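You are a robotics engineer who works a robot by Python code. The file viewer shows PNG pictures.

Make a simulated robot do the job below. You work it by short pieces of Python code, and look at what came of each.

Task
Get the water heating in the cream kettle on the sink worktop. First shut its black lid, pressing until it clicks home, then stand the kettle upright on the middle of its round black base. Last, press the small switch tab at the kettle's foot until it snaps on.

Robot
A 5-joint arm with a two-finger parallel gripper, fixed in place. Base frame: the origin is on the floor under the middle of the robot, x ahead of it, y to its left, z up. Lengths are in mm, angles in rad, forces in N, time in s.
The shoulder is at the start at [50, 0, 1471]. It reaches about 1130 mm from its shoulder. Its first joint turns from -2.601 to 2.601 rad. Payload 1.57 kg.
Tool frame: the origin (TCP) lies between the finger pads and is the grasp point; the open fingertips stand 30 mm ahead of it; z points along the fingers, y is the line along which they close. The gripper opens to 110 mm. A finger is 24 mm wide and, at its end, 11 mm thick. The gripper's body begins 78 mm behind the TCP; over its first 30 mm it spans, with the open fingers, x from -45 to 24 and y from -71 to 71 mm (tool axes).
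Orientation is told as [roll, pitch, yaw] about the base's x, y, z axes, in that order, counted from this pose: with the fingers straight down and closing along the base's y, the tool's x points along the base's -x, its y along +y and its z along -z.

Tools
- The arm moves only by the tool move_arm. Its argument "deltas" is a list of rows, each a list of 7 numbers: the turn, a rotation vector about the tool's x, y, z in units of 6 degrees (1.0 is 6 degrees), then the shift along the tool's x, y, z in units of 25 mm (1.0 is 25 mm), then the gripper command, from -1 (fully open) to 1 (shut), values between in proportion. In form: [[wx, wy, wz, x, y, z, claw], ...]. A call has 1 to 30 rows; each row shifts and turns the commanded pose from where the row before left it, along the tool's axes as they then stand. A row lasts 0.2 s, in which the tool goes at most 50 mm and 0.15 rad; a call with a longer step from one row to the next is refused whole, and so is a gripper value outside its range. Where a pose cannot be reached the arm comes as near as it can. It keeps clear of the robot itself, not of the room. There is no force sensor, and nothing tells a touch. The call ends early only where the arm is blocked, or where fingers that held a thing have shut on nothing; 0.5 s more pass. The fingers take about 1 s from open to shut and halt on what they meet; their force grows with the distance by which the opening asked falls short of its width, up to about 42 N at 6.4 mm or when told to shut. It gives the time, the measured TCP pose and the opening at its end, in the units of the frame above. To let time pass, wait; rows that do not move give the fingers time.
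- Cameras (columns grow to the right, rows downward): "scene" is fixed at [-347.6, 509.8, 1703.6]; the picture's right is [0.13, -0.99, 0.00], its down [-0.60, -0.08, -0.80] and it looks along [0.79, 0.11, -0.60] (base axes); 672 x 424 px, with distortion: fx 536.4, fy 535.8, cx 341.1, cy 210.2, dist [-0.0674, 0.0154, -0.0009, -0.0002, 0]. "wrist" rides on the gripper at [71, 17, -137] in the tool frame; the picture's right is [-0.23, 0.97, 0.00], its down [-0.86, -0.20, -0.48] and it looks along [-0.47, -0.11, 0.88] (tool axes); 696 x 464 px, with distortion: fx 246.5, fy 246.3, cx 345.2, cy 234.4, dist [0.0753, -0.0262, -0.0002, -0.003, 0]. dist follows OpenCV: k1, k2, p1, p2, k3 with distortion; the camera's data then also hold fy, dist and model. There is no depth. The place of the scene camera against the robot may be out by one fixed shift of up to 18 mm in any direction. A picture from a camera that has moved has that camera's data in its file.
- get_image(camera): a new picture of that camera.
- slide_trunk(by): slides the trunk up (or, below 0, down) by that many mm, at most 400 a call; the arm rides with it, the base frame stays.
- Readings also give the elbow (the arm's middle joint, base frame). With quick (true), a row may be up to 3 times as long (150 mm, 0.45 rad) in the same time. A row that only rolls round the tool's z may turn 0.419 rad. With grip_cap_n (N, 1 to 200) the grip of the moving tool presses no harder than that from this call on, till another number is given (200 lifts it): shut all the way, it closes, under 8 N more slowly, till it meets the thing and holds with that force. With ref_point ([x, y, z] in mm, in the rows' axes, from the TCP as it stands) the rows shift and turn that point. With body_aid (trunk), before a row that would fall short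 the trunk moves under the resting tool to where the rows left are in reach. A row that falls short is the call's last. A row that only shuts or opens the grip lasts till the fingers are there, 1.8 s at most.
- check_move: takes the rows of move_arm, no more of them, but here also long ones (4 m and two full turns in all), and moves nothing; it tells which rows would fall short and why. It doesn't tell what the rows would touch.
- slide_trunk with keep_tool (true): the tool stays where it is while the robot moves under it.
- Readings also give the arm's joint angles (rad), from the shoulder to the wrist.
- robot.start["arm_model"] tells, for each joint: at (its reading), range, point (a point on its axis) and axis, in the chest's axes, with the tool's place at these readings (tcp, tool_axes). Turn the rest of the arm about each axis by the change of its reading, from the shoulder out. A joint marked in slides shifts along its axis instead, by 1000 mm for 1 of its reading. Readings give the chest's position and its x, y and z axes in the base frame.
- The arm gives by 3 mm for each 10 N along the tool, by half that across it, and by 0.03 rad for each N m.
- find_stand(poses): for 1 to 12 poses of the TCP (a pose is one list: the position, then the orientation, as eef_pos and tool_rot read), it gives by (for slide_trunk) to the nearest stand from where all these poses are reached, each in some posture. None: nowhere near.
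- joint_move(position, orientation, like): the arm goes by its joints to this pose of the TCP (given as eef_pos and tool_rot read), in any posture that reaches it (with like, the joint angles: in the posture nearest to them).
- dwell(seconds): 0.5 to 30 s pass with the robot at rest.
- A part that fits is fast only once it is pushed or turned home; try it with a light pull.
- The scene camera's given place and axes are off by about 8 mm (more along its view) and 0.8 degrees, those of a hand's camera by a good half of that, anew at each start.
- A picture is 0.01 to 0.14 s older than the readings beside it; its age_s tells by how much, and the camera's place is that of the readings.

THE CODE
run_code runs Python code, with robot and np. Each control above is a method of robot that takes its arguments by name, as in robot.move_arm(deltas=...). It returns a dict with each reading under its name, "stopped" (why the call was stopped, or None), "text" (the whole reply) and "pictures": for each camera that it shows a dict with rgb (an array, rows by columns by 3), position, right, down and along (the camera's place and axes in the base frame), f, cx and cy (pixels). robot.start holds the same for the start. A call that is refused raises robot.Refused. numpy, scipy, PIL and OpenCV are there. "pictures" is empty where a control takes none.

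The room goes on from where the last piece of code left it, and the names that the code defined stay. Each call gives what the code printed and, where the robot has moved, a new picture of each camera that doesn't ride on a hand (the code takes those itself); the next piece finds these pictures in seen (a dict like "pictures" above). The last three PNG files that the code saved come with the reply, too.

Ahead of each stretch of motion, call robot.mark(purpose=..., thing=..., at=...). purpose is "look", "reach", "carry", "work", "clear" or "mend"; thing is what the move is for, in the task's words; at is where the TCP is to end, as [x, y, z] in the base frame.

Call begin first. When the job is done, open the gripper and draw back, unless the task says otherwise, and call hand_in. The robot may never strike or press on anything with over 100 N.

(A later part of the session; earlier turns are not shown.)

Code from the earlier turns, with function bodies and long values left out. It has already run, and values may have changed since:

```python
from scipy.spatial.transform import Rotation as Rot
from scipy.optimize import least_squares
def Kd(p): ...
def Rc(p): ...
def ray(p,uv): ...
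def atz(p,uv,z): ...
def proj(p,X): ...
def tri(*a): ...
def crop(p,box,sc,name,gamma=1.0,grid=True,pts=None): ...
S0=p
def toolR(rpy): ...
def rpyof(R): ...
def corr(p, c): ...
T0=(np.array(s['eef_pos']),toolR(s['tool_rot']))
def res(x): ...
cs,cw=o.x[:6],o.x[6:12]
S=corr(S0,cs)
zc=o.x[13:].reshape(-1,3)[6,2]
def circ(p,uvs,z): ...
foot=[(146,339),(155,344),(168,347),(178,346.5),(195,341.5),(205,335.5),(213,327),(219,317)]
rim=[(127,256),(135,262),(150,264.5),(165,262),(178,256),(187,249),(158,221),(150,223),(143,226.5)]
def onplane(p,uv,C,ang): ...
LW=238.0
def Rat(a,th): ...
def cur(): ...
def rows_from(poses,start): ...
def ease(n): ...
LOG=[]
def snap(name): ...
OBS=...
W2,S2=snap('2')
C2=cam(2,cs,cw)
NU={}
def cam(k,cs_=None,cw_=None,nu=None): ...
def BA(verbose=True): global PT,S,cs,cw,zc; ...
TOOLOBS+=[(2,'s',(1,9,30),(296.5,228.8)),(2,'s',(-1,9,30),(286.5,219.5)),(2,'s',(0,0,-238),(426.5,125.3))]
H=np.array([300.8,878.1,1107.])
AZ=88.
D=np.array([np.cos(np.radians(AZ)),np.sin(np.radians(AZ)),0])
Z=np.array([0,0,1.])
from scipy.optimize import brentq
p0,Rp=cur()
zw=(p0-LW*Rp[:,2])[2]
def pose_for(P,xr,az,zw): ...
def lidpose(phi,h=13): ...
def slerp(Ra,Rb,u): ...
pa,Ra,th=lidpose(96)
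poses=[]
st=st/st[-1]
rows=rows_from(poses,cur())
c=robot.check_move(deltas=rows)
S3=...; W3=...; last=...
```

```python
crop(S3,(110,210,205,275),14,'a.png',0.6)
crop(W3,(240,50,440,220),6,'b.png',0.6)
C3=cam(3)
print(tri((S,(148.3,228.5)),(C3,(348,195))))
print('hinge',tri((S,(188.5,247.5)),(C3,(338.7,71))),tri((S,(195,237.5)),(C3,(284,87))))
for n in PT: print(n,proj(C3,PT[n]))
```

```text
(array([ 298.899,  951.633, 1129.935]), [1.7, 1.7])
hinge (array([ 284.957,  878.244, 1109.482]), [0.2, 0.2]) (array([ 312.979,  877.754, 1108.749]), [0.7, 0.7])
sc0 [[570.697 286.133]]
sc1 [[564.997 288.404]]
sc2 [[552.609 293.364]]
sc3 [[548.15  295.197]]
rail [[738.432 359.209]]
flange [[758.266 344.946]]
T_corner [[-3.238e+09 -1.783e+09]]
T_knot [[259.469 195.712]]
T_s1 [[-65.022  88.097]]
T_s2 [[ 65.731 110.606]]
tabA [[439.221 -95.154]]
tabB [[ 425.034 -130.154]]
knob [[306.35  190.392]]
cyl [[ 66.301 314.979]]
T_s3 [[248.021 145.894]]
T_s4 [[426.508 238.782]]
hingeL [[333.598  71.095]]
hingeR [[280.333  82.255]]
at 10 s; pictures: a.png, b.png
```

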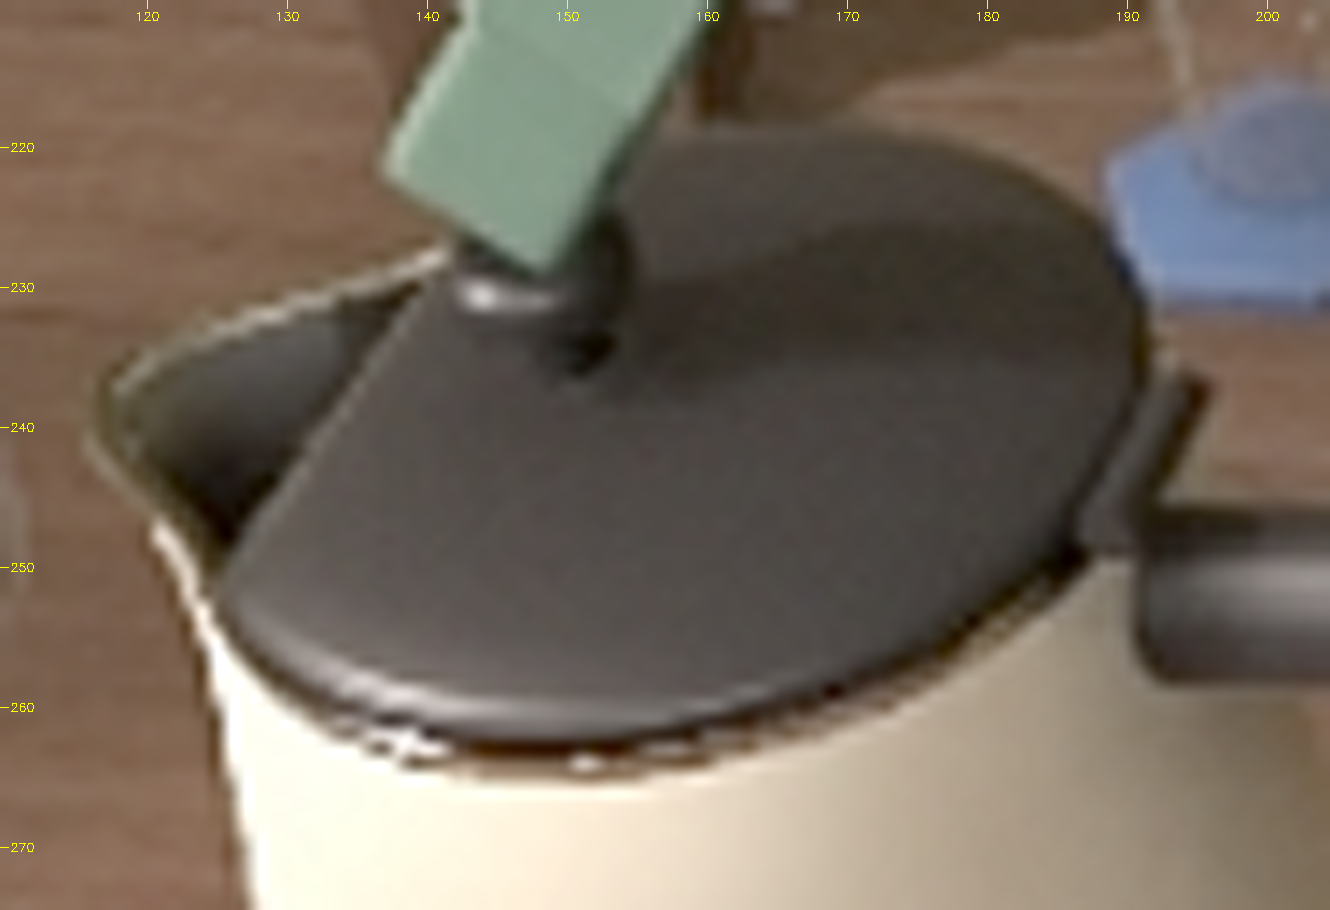

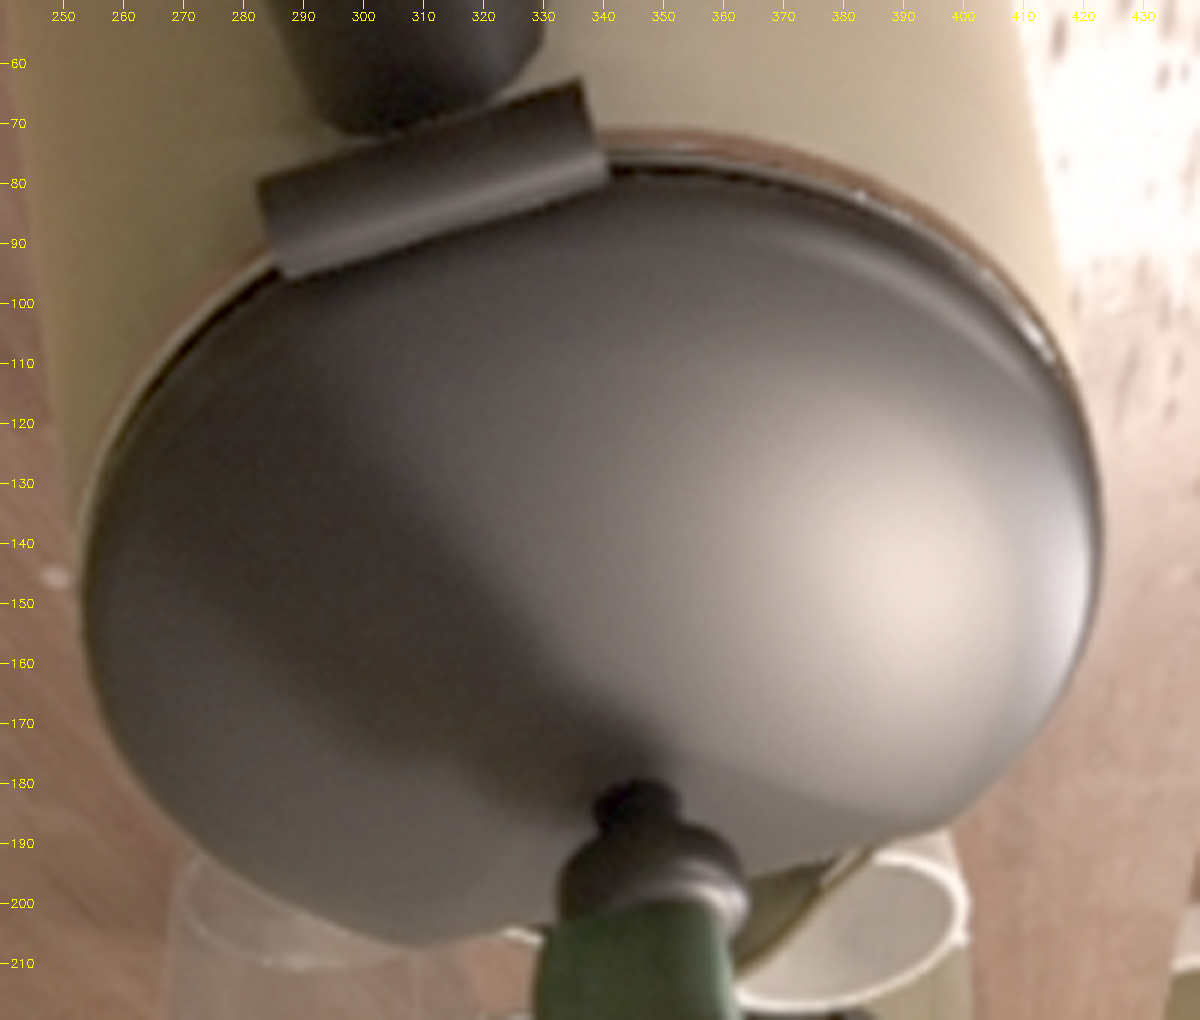

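```python
pc,Rcmd,_=poses[-1]
P=pc+Rcmd@np.array([8,0,30])
poses=[]
for k in (.5,1):
    pp,R,th=pose_for(P+k*(-3*Z-1.5*D),8,AZ,zw);poses.append((pp,R,1))
rows=rows_from(poses,(pc,Rcmd))
print(robot.check_move(deltas=rows)['text'])
robot.mark(purpose='work',thing='black lid of the kettle',at=poses[-1][0].round().tolist())
last=robot.move_arm(deltas=rows);print(last['text']);print(poses[-1][0],rpyof(poses[-1][1]))
W4,S4=snap('4')
crop(S4,(110,210,205,275),14,'a.png',0.6)
crop(W4,(240,50,440,220),6,'b.png',0.6)
d=np.abs(S4['rgb'].astype(int)-S3['rgb'].astype(int))
crop({'rgb':np.clip(d*4,0,255).astype(np.uint8)},(105,170,255,370),5,'c.png')
```

```text
every row is in reach
t: 11.0
eef_pos: [302.6, 939.2, 1167.7]
tool_rot: [-0.012, -0.624, 1.54]
width: 1.6
joint angles: [-1.272, 0.0, 0.0, 0.319, 0.173, -0.97, -0.314]
elbow: [268.2, 705.9, 1357.3]
joints allow a turn about the tool's z of: [3.316, -2.618]
trunk travel left (down, up): [-854.0, 116.0]
chest position: [-2.0, -5.1, 1357.7]
chest axes: [[1.0, 0.0, 0.0012], [0.0, 1.0, 0.0028], [-0.0012, -0.0028, 1.0]]
stopped in row 2: the arm was blocked; the commanded pose is now the measured one
[ 303.052  942.601 1157.323] [ 0.    -0.568  1.536]
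at 11 s; pictures: scene, a.png, b.png, c.png
```

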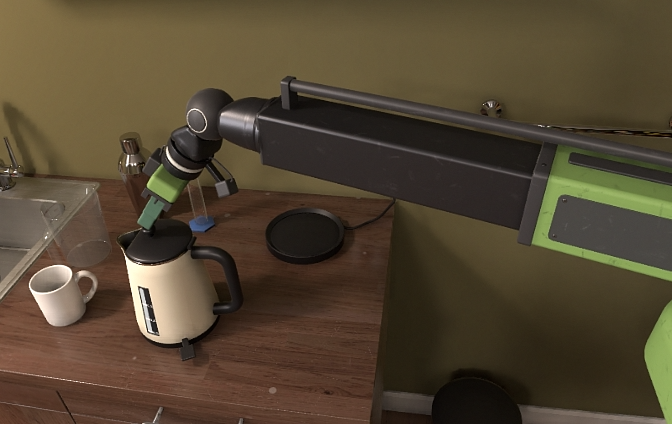

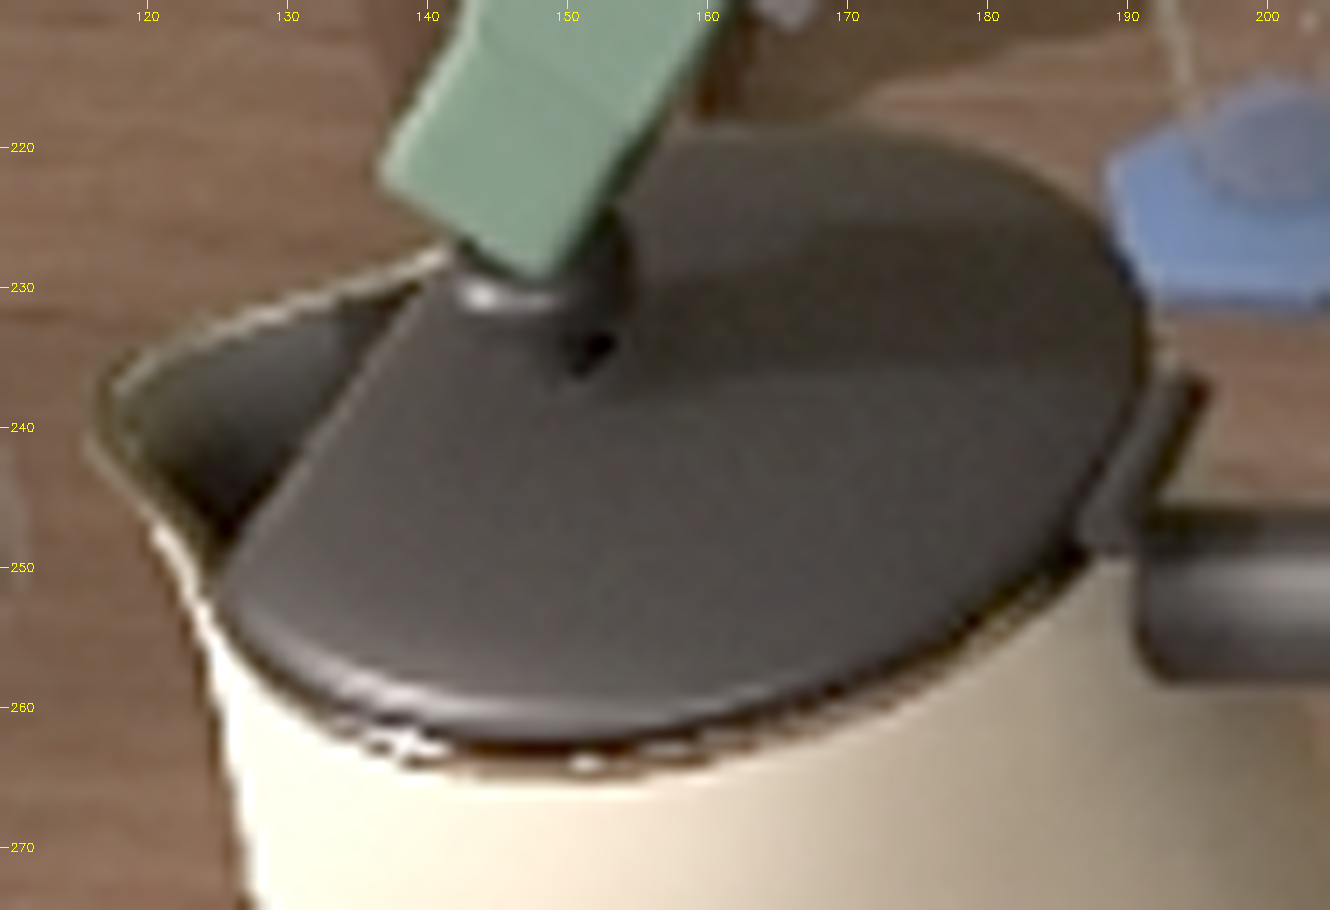

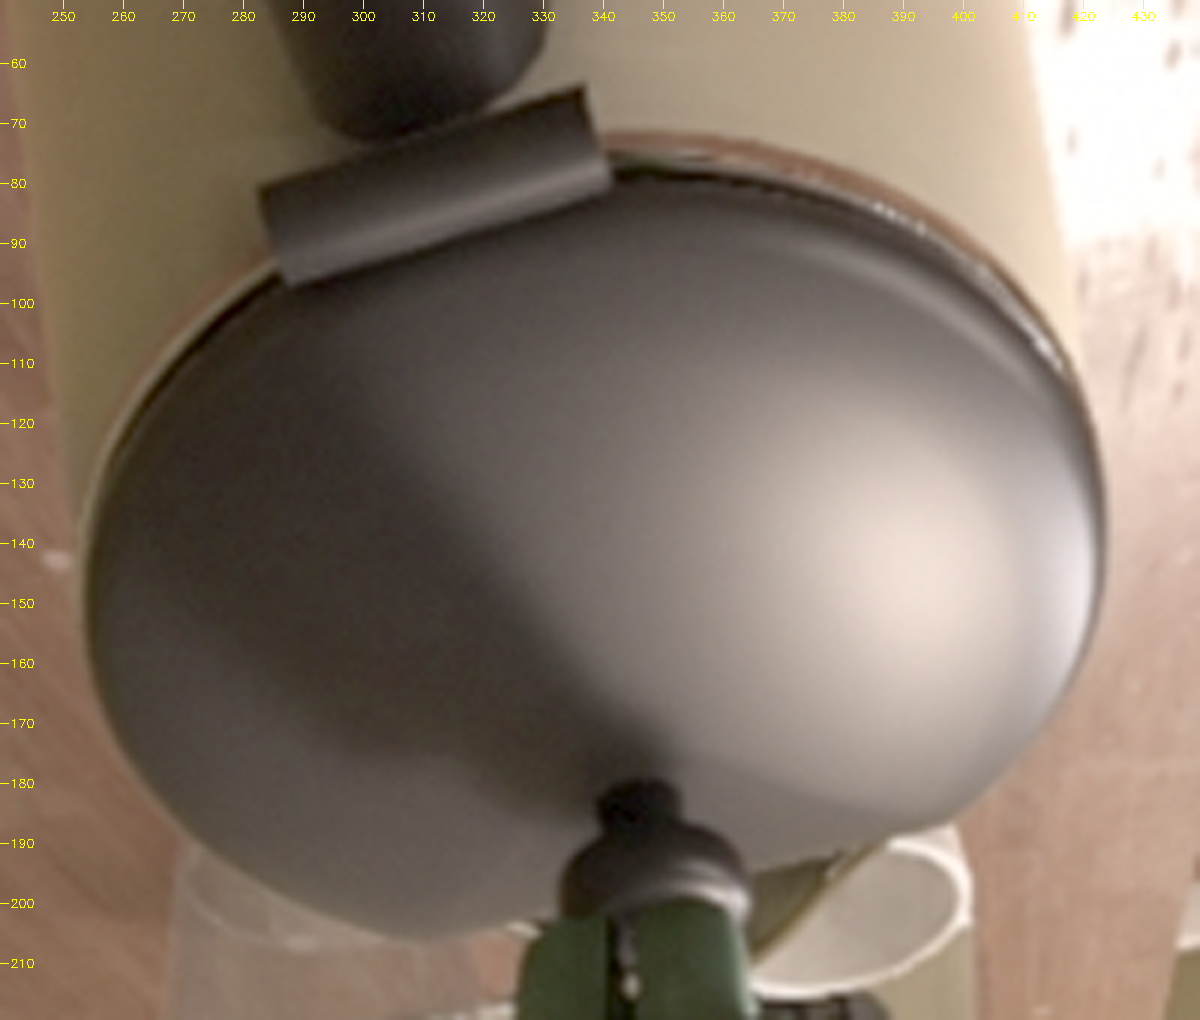

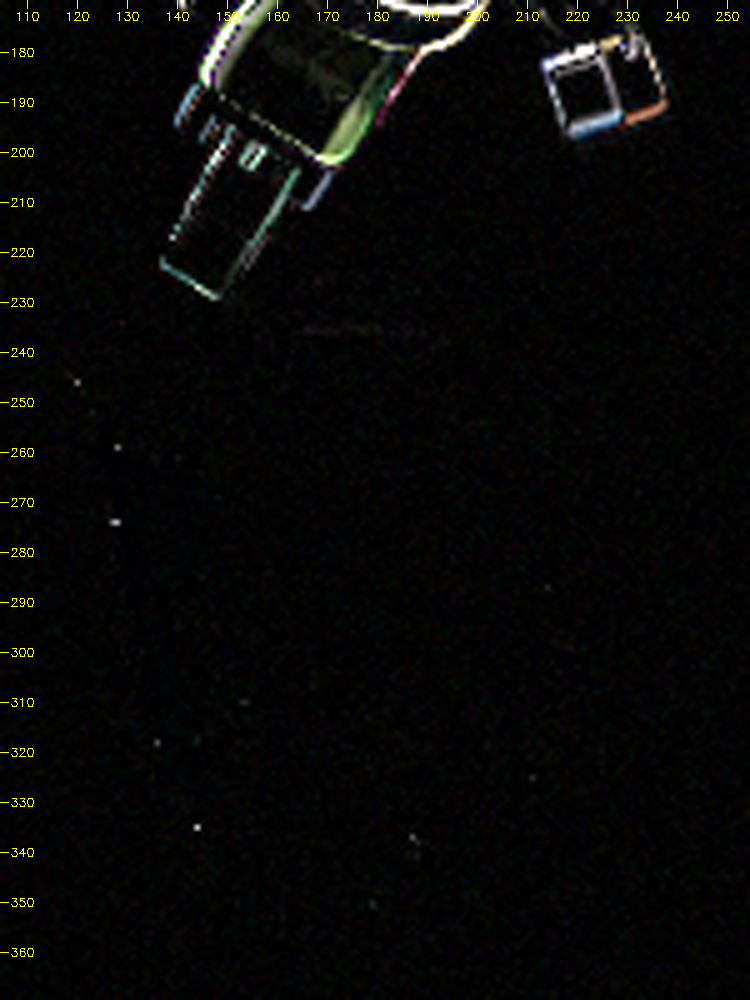

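```python
OBS['T_s2'].append((3,(66,110)));OBS['T_s3'].append((3,(248.7,145.7)));OBS['cyl'].append((3,(68.5,314.5)))
OBS['hingeL'].append((3,(338.7,71)));OBS['hingeR']=[('s',(194.5,237.5)),(1,(336.7,148.5)),(3,(284.5,87.5))]
TOOLOBS+=[(3,'s',(1,9,30),(148.3,229)),(3,'s',(-1,9,30),(136.7,222))]
BA()
from scipy.ndimage import map_coordinates,gaussian_filter
def edge_fit(views,circles,x0,span=3,n=90):
    # views: list of (cam,img); circles: f(x)-> list of (view idx, 3D pts, sign) ; returns refined x
    x=np.array(x0,float)
    for it in range(4):
        obs=[]
        for j,(vi,P,sg) in enumerate(circles(x)):
            C,im=views[vi];uv=proj(C,P);t=np.gradient(uv,axis=0);nn=np.c_[t[:,1],-t[:,0]];nn/=np.linalg.norm(nn,axis=1)[:,None]
            ss=np.arange(-span,span+.01,.25)
            Q=uv[:,None]+ss[None,:,None]*nn[:,None]
            v=map_coordinates(im,[Q[...,1],Q[...,0]],order=1,mode='nearest');g=np.abs(np.gradient(v,axis=1))
            k=g.argmax(1);ok=(k>0)&(k<len(ss)-1)&(uv[:,0]>3)&(uv[:,1]>3)&(uv[:,0]<im.shape[1]-3)&(uv[:,1]<im.shape[0]-3)
            obs.append((uv+ss[k][:,None]*nn,nn,ok))
        f=lambda x:np.concatenate([(((proj(views[vi][0],P)-q)*nn).sum(1))[ok] for (vi,P,sg),(q,nn,ok) in zip(circles(x),obs)])
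        o=least_squares(f,x,loss='cauchy',f_scale=.5);x=o.x
    return x,np.median(np.abs(o.fun))
def ring(c,r,z,a0=0,a1=360,n=60):
    a=np.radians(np.linspace(a0,a1,n));return np.c_[c[0]+r*np.cos(a),c[1]+r*np.sin(a),np.full(n,z)]
red=lambda p:gaussian_filter(np.sqrt(p['rgb'][...,0].astype(float)),.6)
C1,C2,C3=cam(1),cam(2),cam(3)
bs=[(265.2,233),(270,221.5),(285,210.5),(305,207),(325,210),(338,219),(343.8,231)]
b2=[(20,94),(50,110.5),(90,126.5),(120,133.5),(145,135.5),(170,132),(185,121.5),(190,108)]
b1=[(22,4),(40,25),(70,48.5),(100,65.5),(130,76),(152,77.7),(172,74),(185,63),(190,48)]
for h in (18,22,26): print(h,circ(S,bs,zc+h)[0],circ(C1,b1,zc+h)[0],circ(C2,b2,zc+h)[0])
print('bottom',circ(S,[(272,252),(285,261),(302,264),(320,261.7),(335,252.5),(341,245)],zc)[0],circ(C2,[(90,3),(110,12.5),(130,23.5),(150,38),(170,57),(183,77)],zc)[0])
print('foot',circ(S,foot,zc)[0],circ(C1,[(295,73),(298,63),(305,53.5),(315,45.5),(334,39.7),(345,40.3),(356,44.5),(364,51)],zc)[0],circ(C2,[(301,124),(305,114),(314,105),(324,99),(341,94.5),(355,95),(367,99),(376,106)],zc)[0])
for h in (191,194,197): print(h,circ(S,rim,zc+h)[0],circ(C3,[(253,133),(260,114),(272,99.5),(284,89.5),(342,71),(360,71),(380,77),(400,89),(415,107),(422,128)],zc+h)[0])
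```

```text
sc0 [ 629.9  203.9 1320. ] [[0.5, 0.1], [0.0, -0.0]]
sc1 [ 629.9  183.3 1320.1] [[0.2, -0.1], [0.0, -0.0]]
sc2 [ 629.7  133.5 1320.1] [[-0.1, 0.1], [-0.0, -0.0]]
sc3 [ 629.8  113.1 1320.1] [[-0.2, 0.3], [-0.1, 0.0]]
rail [ 677.3  371.  1175.1] [[-0.3, -0.8], [-0.2, -0.2]]
flange [ 747.3  351.8 1173.7] [[-0.1, -0.3], [-0.1, -0.1]]
T_corner [746.6 549.7 908.1] [[0.3, 0.2], [0.4, 0.2]]
T_knot [697.9 777.9 908.1] [[-0.1, 0.2], [-0.0, -0.0], [-0.1, 0.1]]
T_s1 [733.9 876.9 908.1] [[-0.2, -0.1], [0.1, -0.1], [-0.1, -0.1]]
T_s2 [632.8 952.  908.1] [[0.3, -0.0], [-0.1, 0.1], [-0.0, 0.0], [0.2, 0.0]]
tabA [186.4 889.  931.1] [[0.1, 0.1], [-0.2, 0.4], [0.2, -0.1]]
tabB [198.1 868.5 932.5] [[-0.3, -0.2], [-0.3, -0.6], [0.3, 0.1]]
knob [ 300.4  865.  1185.3] [[-0.1, -0.2], [0.1, -0.3]]
cyl [ 587.6  999.1 1158.3] [[-0.2, 0.1], [-0.1, -0.3], [0.1, 0.1], [-0.1, 0.1]]
T_s3 [ 459.3 1067.   908.1] [[-0.1, 0.0], [0.0, 0.0], [0.0, -0.0]]
T_s4 [ 136.4 1598.5  908.1] [[-0.0, 0.0], [0.0, -0.0]]
hingeL [ 285.9  878.5 1107.9] [[0.1, 0.2], [0.6, 0.2], [-0.2, 0.0]]
hingeR [ 314.2  879.1 1106.9] [[-0.2, 0.1], [-0.2, 0.5], [-0.0, -0.2]]
0 w (1, 55, 30) [-1.3  0.2]
0 w (-1, 55, 30) [-0.2  0.5]
0 w (1, -55, 30) [1.6 0.1]
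0 w (-1, -55, 30) [1.4 0.2]
0 s (1, 55, 30) [0.2 0.1]
0 s (1, -55, 30) [-0.2 -0.2]
0 s (-1, -55, 30) [-0.3  0.5]
1 s (1, 9, 30) [ 0.5 -0. ]
1 s (-1, 9, 30) [0.3 0.4]
1 s (0, 0, -238) [-0.4 -0.1]
2 s (1, 9, 30) [ 0.2 -0.3]
2 s (-1, 9, 30) [0.  0.1]
2 s (0, 0, -238) [-0.1 -0.1]
3 s (1, 9, 30) [ 0.4 -0. ]
3 s (-1, 9, 30) [ 0.3 -0.1]
cost 23.223566494207223 cs [-6.735  5.202 -3.452 -0.001 -0.016  0.003] cw [-1.633 -3.021  3.38  -0.001  0.002 -0.007] hw 11.26344571634887 zc 908.0993368311722 +- 1.9183556395668249
{0: array([-0.325, -0.718,  0.36 ,  0.002,  0.   , -0.001]), 1: array([-0.24 , -0.167, -0.058,  0.002, -0.004, -0.001]), 2: array([ 0.345,  0.146, -0.287,  0.   ,  0.001,  0.   ]), 3: array([-0.757, -0.286, -0.285, -0.001, -0.   , -0.001]), 4: array([-0.,  0.,  0.,  0.,  0.,  0.])}
18 [576.477 746.67   89.415] [573.284 748.388  89.599] [574.661 748.439  90.239]
22 [571.676 745.478  88.953] [570.52  746.275  88.745] [570.847 745.537  89.059]
26 [566.874 744.287  88.492] [567.755 744.161  87.892] [567.033 742.634  87.878]
bottom [566.71  743.016  84.527] [570.094 744.749  87.146]
foot [303.704 942.654  78.196] [300.558 944.664  78.813] [302.552 941.836  76.517]
191 [304.894 943.146  59.538] [300.105 942.163  60.105]
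194 [301.611 941.018  59.241] [299.692 939.083  58.767]
197 [298.328 938.889  58.945] [299.278 936.004  57.428]
at 11 s; pictures: none, as the robot has not moved
```

```python
def centerline(W,rows_,lo,hi):
    im=gaussian_filter(W['rgb'][...,1].astype(float),.5);out=[]
    for v,(a,b) in zip(rows_,zip(lo,hi)):
        xs=np.arange(a-4,b+4,.1);f=map_coordinates(im,[np.full_like(xs,v),xs],order=3);g=np.gradient(f)
        l=xs[np.argmin(np.where(abs(xs-a)<3,g,0))];r=xs[np.argmax(np.where(abs(xs-b)<3,g,0))];out.append((l,r,v))
    return np.array(out)
cl=centerline(W2,[112,130,150,170,188],[326.8,329.3,332.7,336.3,341],[343.3,346.7,350.7,355,358.7]);print(cl)
pf=np.polyfit(cl[:,2],cl[:,:2].mean(1),2)
hs=[(200,252),(210,252),(217,253.5),(223,257.5),(227,263),(229,269),(232,280),(235,290),(236.5,297)]
for uv in hs:
    o,v=ray(S,uv)
    t=brentq(lambda t:(lambda q:q[0]-np.polyval(pf,q[1]))(proj(C2,o+t*v)[0]),800,1150);X=o+t*v
    print(uv,X.round(1),proj(C2,X)[0].round(1),proj(C1,X)[0].round(1),proj(C3,X)[0].round(1))
X=np.array([298,817,1040]);print('width',np.linalg.norm(proj(C2,X+[10,0,0])-proj(C2,X-[10,0,0]))/20)
crop(W3,(220,0,420,110),6,'b.png',0.6)
```

```text
[[327.1 343.1 112. ]
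 [330.4 346.5 130. ]
 [333.6 350.6 150. ]
 [337.4 354.8 170. ]
 [341.7 358.8 188. ]]
(200, 252) [ 301.1  867.5 1086.2] [352.2 196.9] [341.  131.5] [298.   29.5]
(210, 252) [ 300.3  848.4 1089.2] [351.5 193.6] [339.7 124.9] [281.8 -21.6]
(217, 253.5) [ 299.9  835.8 1087.6] [350.4 188.8] [338.2 118.1] [267.6 -68.9]
(223, 257.5) [ 299.8  826.2 1079.6] [348.4 180.2] [336.1 108.5] [ 255.3 -115. ]
(227, 263) [ 299.9  820.8 1067.2] [346.2 170. ] [333.9  98.3] [ 249.4 -143.8]
(229, 269) [ 300.1  819.3 1052.8] [344.1 159.7] [332.   89.1] [ 249.2 -155.1]
(232, 280) [ 300.4  817.7 1025.7] [340.4 141.3] [328.7  72.5] [ 250.9 -168.1]
(235, 290) [ 300.2  815.5 1000.7] [337.3 124.2] [325.9  57. ] [ 252.5 -178.4]
(236.5, 297) [300.  815.1 982.7] [335.3 112.6] [324.1  46.7] [ 254.7 -181.8]
width 0.7548772825708244
at 11 s; pictures: b.png
```

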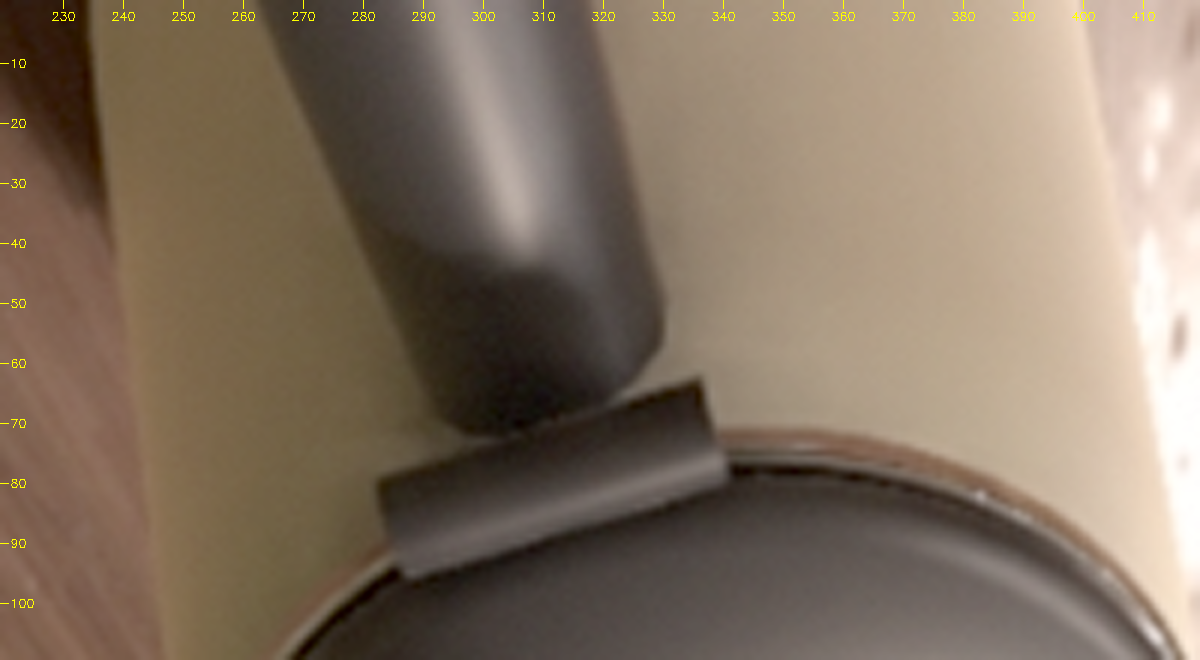

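```python
zw=1358.8
poses=[]
p0,Rp=cur()
wp=[(38.5,942,1),(39,922,.7),(37,896,.3),(33,870,0),(28,850,0),(21,835,0),(14,823,0),(7.5,814.5,0),(2.5,810.3,0),(0,809,0)]
for i,(th,y,g) in enumerate(wp):
    u=(i+1)/len(wp);R=Rat(88+1.3*u,th);x=302+(300-302)*u
    P=np.array([x,y,zw-268*np.cos(np.radians(th))-11.5*np.sin(np.radians(th))]);poses.append((P-R@np.array([11.5,0,30]),R,g))
rows=rows_from(poses,cur())
c=robot.check_move(deltas=rows);print(c['text'])
if 'would fall short' not in c['text']:
    robot.mark(purpose='reach',thing="cream kettle's handle",at=[300,820,1031])
    last=robot.move_arm(deltas=rows);print(last['text']);print(poses[-1][0],rpyof(poses[-1][1]))
    W5,S5=snap('5')
    crop(W5,(0,0,696,464),2,'a.png',0.6)
    crop(S5,(105,170,255,370),6,'b.png',0.55)
    d=np.abs(S5['rgb'].astype(int)-S3['rgb'].astype(int))
    crop({'rgb':np.clip(d*4,0,255).astype(np.uint8)},(105,170,255,370),5,'c.png')
```

```text
every row is in reach
t: 13.5
eef_pos: [302.3, 824.1, 1120.4]
tool_rot: [0.0, 0.013, 1.557]
width: 55.4
joint angles: [-1.276, 0.0, 0.0, 0.344, -0.003, -1.585, -0.281]
elbow: [271.4, 729.7, 1359.4]
joints allow a turn about the tool's z of: [0.0, 0.0]
trunk travel left (down, up): [-854.0, 116.0]
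chest position: [0.4, 0.3, 1358.2]
chest axes: [[1.0, 0.0, 0.0001], [0.0, 1.0, 0.0], [-0.0001, 0.0, 1.0]]
[ 300.14   820.499 1120.8  ] [0.    0.    1.559]
at 13 s; pictures: scene, a.png, b.png, c.png
```

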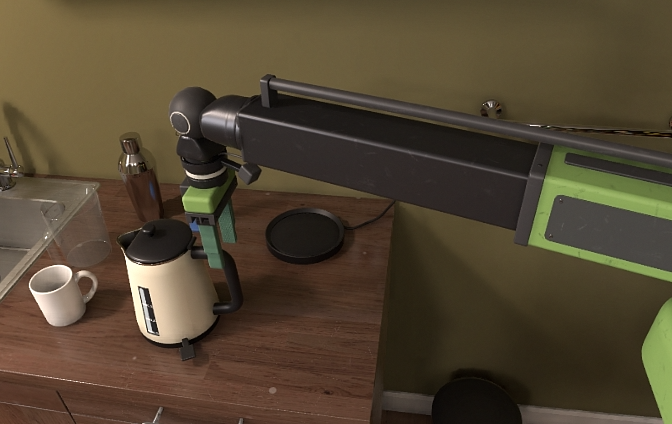

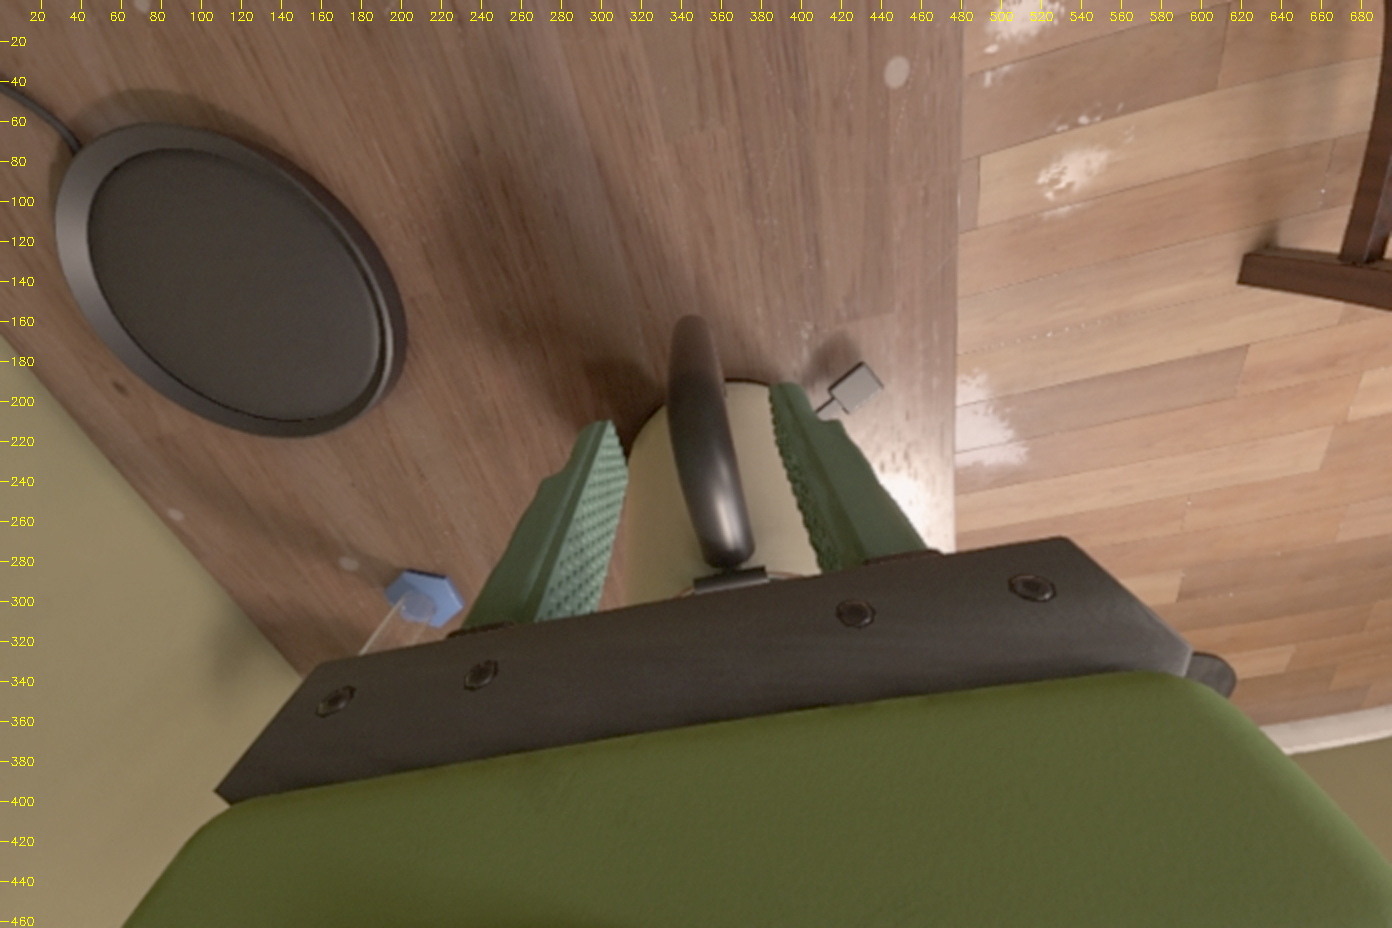

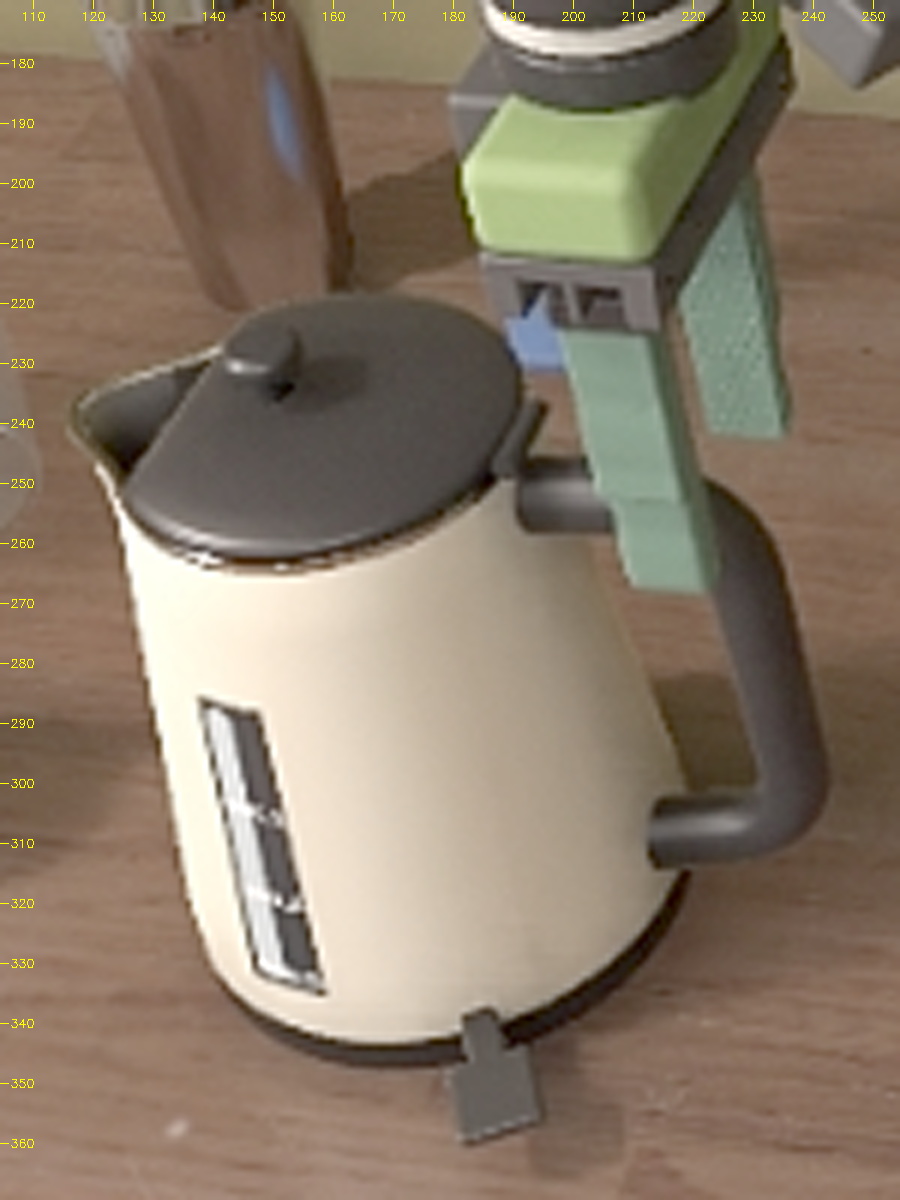

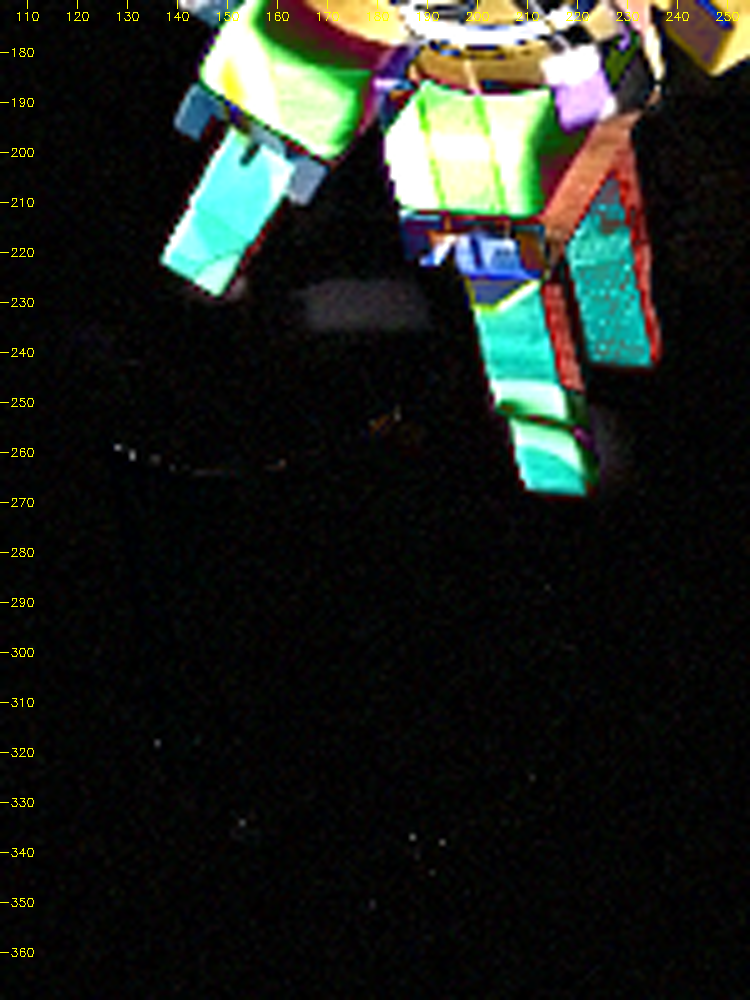

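```python
for dz in (1,-1): print(robot.check_move(deltas=[[0,0,0,0,0,dz,0]])['text'])
crop(W5,(280,140,460,310),6,'a.png',0.6)
crop(W5,(10,30,240,320),4,'b.png',0.6)
def blob(p,uv,r=4,sg=1):
    x,y=int(round(uv[0])),int(round(uv[1]));im=p['rgb'][y-r:y+r+1,x-r:x+r+1].astype(float).sum(2)*sg
    w=np.clip(im-(np.median(im)+im.max())/2,0,None);yy,xx=np.mgrid[-r:r+1,-r:r+1]
    return (round(x+(w*xx).sum()/w.sum(),2),round(y+(w*yy).sum()/w.sum(),2))
OBS['T_knot'].append((5,blob(W5,(59,193),6,-1)));OBS['T_s1'].append((5,(88,257)));OBS['T_s2'].append((5,blob(W5,(174.5,281.5),6)))
OBS['T_s5']=[('s',blob(S0,(272.5,390),6)),(5,blob(W5,(448,36),11))]
OBS['hingeL'].append((5,(382.5,286.7)));OBS['hingeR'].append((5,(346.8,292.5)))
TOOLOBS+=[(5,'s',(1,-27.7,30),(234.5,242.7)),(5,'s',(-1,-27.7,30),(222.3,242)),(5,'s',(1,36.7,30),(222.3,268.5)),(5,'s',(-1,36.7,30),(209.7,267.5))]
BA()
C5=cam(5)
HC=np.array([[301.1,867.5,1086.2],[300.3,848.4,1089.2],[299.9,835.8,1087.6],[299.8,826.2,1079.6],[299.9,820.8,1067.2],[300.1,819.3,1052.8],[300.4,817.7,1025.7],[300.2,815.5,1000.7],[300,815.1,982.7]])
crop(W5,(280,140,460,310),6,'a.png',0.6,pts=proj(C5,HC))
```

```text
would fall short: row 1 (row 1: the arm is stretched; short by 27.0 mm and 0.0 rad; no clear posture reaches the last pose from here; with body_aid the robot looks for a place from which the rows are in reach)
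would fall short: row 1 (row 1: the arm is stretched; short by 23.0 mm and 0.0 rad; no clear posture reaches the last pose from here; with body_aid the robot looks for a place from which the rows are in reach)
sc0 [ 629.8  203.9 1320.3] [[0.4, 0.1], [0.0, 0.0]]
sc1 [ 629.8  183.4 1320.3] [[0.2, -0.1], [0.0, -0.0]]
sc2 [ 629.6  133.5 1320.4] [[-0.0, 0.1], [-0.0, -0.0]]
sc3 [ 629.7  113.  1320.4] [[-0.1, 0.2], [-0.1, 0.0]]
rail [ 676.9  370.9 1175.8] [[-0.3, -0.8], [-0.2, -0.2]]
flange [ 746.6  351.6 1174.6] [[-0.1, -0.3], [-0.1, -0.1]]
T_corner [745.8 549.1 909.8] [[0.4, 0.2], [0.4, 0.2]]
T_knot [697.3 776.9 909.9] [[-0.0, 0.2], [-0.2, -0.0], [-0.2, 0.1], [0.3, 0.1]]
T_s1 [733.  875.8 909.8] [[-0.2, 0.0], [0.2, -0.1], [0.0, -0.1], [-0.4, -0.0]]
T_s2 [632.6 950.8 909.8] [[0.2, -0.1], [-0.1, 0.1], [-0.0, 0.1], [0.1, 0.1], [0.1, -0.2]]
tabA [187.1 888.3 932. ] [[0.2, 0.2], [-0.2, 0.4], [0.2, -0.1]]
tabB [198.7 867.8 933.4] [[-0.3, -0.2], [-0.3, -0.6], [0.3, 0.2]]
knob [ 300.6  864.3 1185.8] [[-0.1, -0.2], [0.1, -0.3]]
cyl [ 587.4  998.  1159.1] [[-0.3, 0.1], [-0.1, -0.4], [0.1, 0.0], [-0.1, 0.1]]
T_s3 [ 459.4 1065.4  909.8] [[-0.1, 0.0], [0.0, 0.0], [0.1, -0.0]]
T_s4 [ 137.5 1595.5  909.8] [[-0.0, 0.0], [0.0, -0.0]]
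hingeL [ 286.2  877.7 1108.5] [[0.1, 0.2], [0.6, 0.2], [-0.3, 0.1], [0.2, -0.1]]
hingeR [ 314.2  878.2 1107.5] [[-0.1, 0.2], [-0.1, 0.4], [0.1, -0.3], [-0.3, 0.3]]
T_s5 [163.8 720.2 909.8] [[-0.1, -0.0], [-0.1, -0.1]]
0 w (1, 55, 30) [-1.4  0.3]
0 w (-1, 55, 30) [-0.3  0.5]
0 w (1, -55, 30) [ 1.8 -0.1]
0 w (-1, -55, 30) [1.5 0. ]
0 s (1, 55, 30) [0.2 0.3]
0 s (1, -55, 30) [-0.3 -0.1]
0 s (-1, -55, 30) [-0.4  0.6]
1 s (1, 9, 30) [0.3 0.2]
1 s (-1, 9, 30) [0.2 0.5]
1 s (0, 0, -238) [-0.3 -0.2]
2 s (1, 9, 30) [0.1 0. ]
2 s (-1, 9, 30) [-0.1  0.3]
2 s (0, 0, -238) [-0.1 -0. ]
3 s (1, 9, 30) [-0.   0.3]
3 s (-1, 9, 30) [-0.1  0.3]
5 s (1, -27.7, 30) [ 0.3 -0.1]
5 s (-1, -27.7, 30) [ 0.4 -0.4]
5 s (1, 36.7, 30) [ 0.5 -1.1]
5 s (-1, 36.7, 30) [ 0.4 -1.4]
cost 29.124142212058008 cs [-7.392  5.746 -2.218 -0.    -0.015  0.004] cw [-1.662 -3.035  2.986 -0.001  0.002 -0.007] hw 11.258603138958504 zc 909.7974547892802 +- 1.1809093018233288
{0: array([-0.283, -0.726,  0.321,  0.002,  0.001, -0.001]), 1: array([-0.221, -0.155, -0.072,  0.002, -0.005, -0.001]), 2: array([ 0.314,  0.229, -0.301, -0.   ,  0.001,  0.   ]), 3: array([-0.821, -0.392, -0.424, -0.001, -0.002, -0.001]), 4: array([ 0., -0., -0.,  0., -0., -0.]), 5: array([-0.178,  0.283, -0.079, -0.001,  0.001, -0.   ])}
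at 13 s; pictures: scene, b.png, a.png
```

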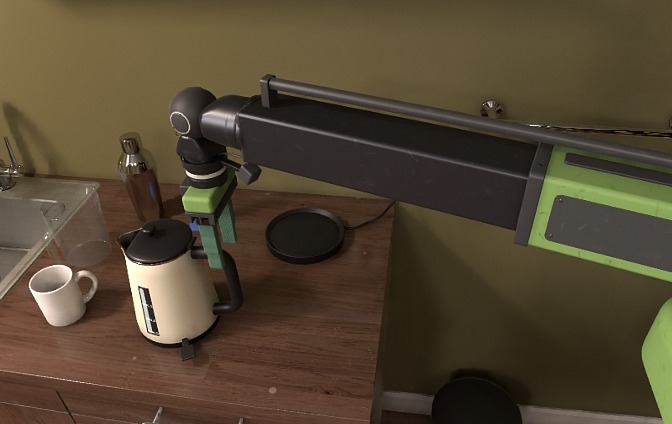

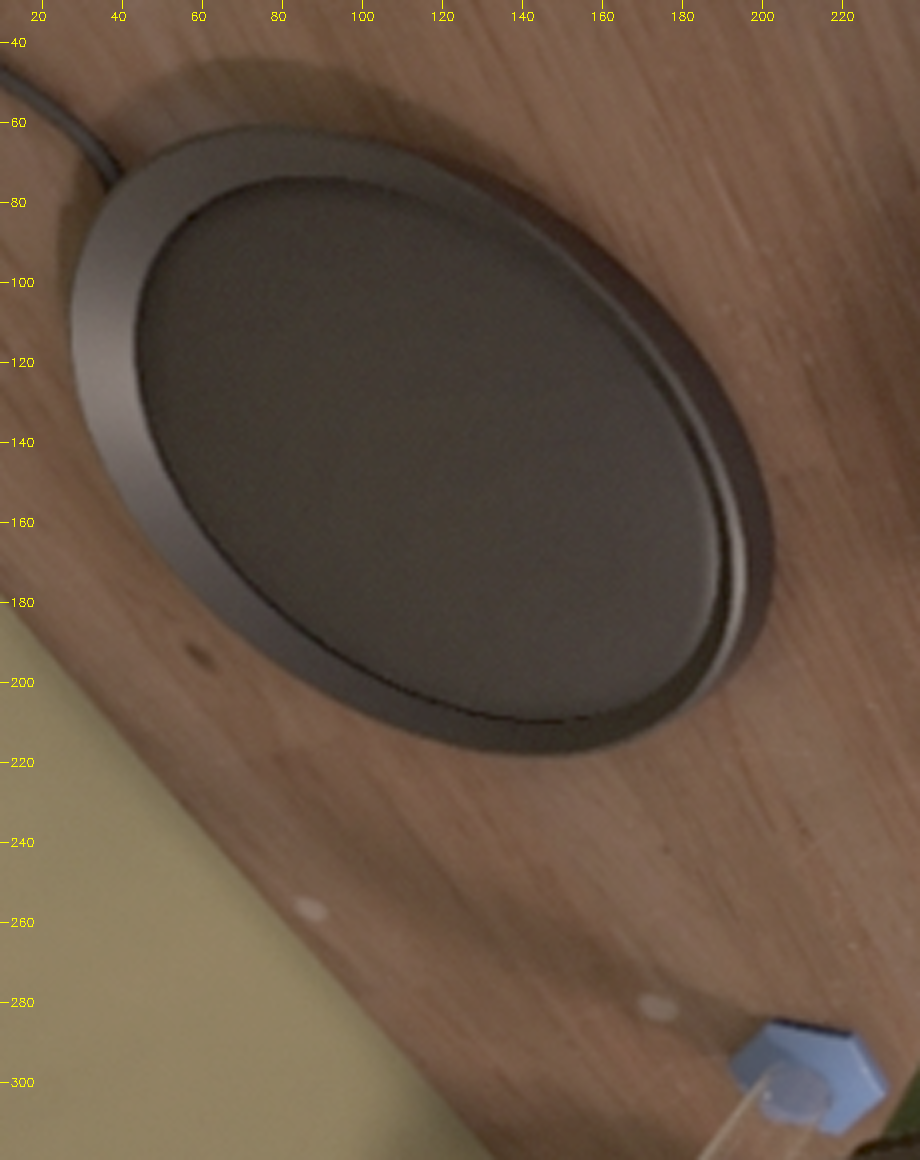

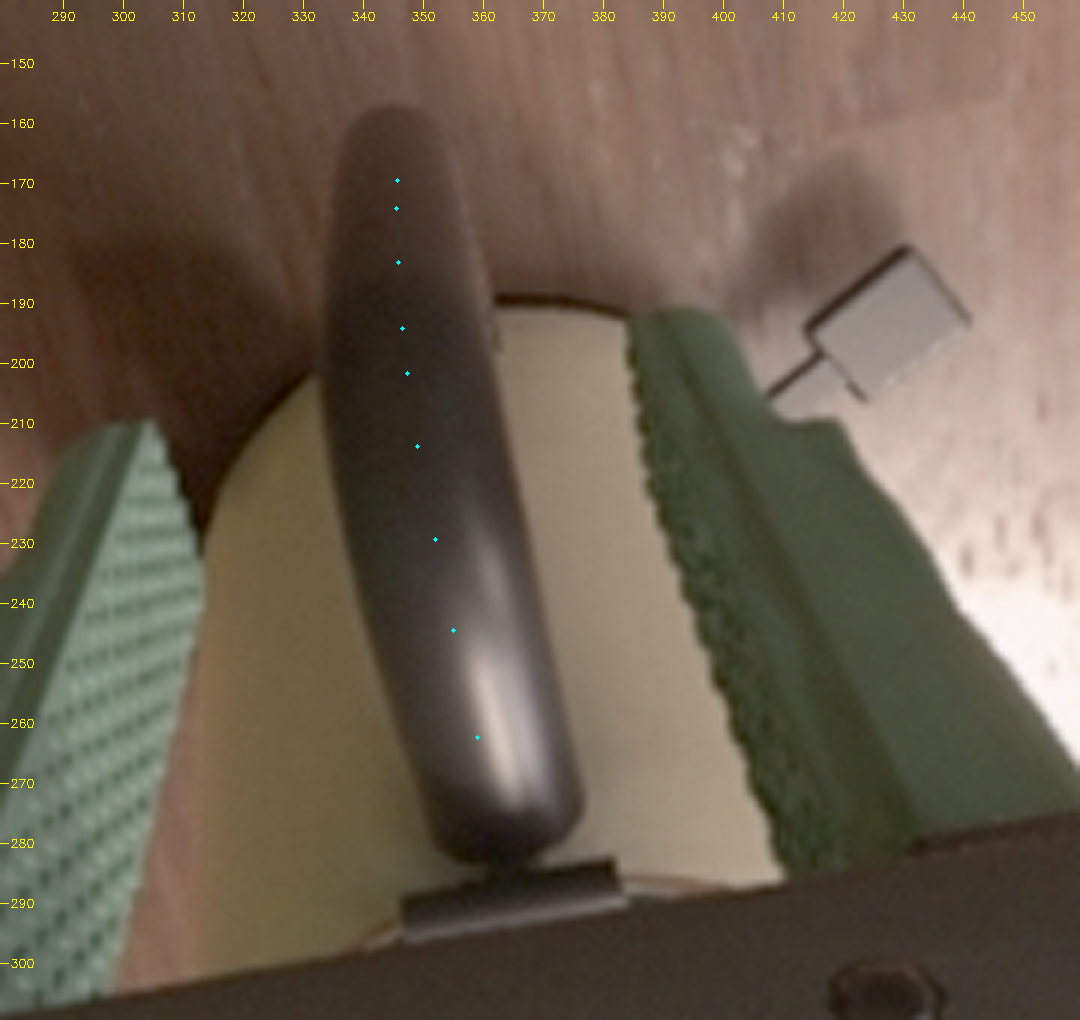

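```python
robot.mark(purpose='reach',thing="cream kettle's handle",at=[300,819,1031])
last=robot.slide_trunk(by=-89);print(last['text'])
import re
def zoff():
    # how far the commanded pose lies below the reachable height (mm)
    R=cur()[1];o=[]
    for sg in (-1,1):
        t=R.T@np.array([0,0,sg*1.]);m=re.search(r'short by ([\d.]+) mm',robot.check_move(deltas=[[0,0,0,*t.tolist(),0]])['text']);o.append(float(m.group(1)))
    return (o[0]-o[1])/2
dz=zoff();print('zoff',dz)
p0,Rp=cur()
if not last['stopped']:
    tgt=np.array([300.3,819,p0[2]+dz])
    poses=[(p0+(tgt-p0)*.6,Rp,.2),(tgt,Rp,.4),(tgt,Rp,1)]
    rows=rows_from(poses,cur());print(robot.check_move(deltas=rows)['text'])
    last=robot.move_arm(deltas=rows);print(last['text'])
W6,S6=snap('6')
crop(W6,(0,0,696,464),2,'a.png',0.6)
crop(S6,(105,170,275,370),6,'b.png',0.55)
d=np.abs(S6['rgb'].astype(int)-S5['rgb'].astype(int))
crop({'rgb':np.clip(d*4,0,255).astype(np.uint8)},(105,170,255,370),5,'c.png')
```

```text
t: 15.1
eef_pos: [301.4, 824.4, 1031.3]
tool_rot: [0.002, 0.011, 1.555]
width: 55.4
joint angles: [-1.276, 0.0, 0.0, 0.344, -0.002, -1.583, -0.281]
elbow: [271.0, 731.8, 1269.6]
trunk travel left (down, up): [-765.0, 205.0]
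chest position: [-0.6, 0.5, 1269.6]
chest axes: [[1.0, 0.0, 0.0002], [0.0, 1.0, 0.0], [-0.0002, 0.0, 1.0]]
zoff 0.0
every row is in reach
t: 16.0
eef_pos: [298.8, 820.9, 1031.4]
tool_rot: [0.0, 0.011, 1.555]
width: 23.6
joint angles: [-1.276, 0.0, 0.0, 0.34, -0.003, -1.583, -0.281]
elbow: [272.3, 725.9, 1271.7]
joints allow a turn about the tool's z of: [3.142, -2.618]
trunk travel left (down, up): [-765.0, 205.0]
chest position: [-0.6, 0.6, 1269.7]
chest axes: [[1.0, 0.0, 0.0002], [0.0, 1.0, -0.0001], [-0.0002, 0.0001, 1.0]]
at 16 s; pictures: scene, a.png, b.png, c.png
```

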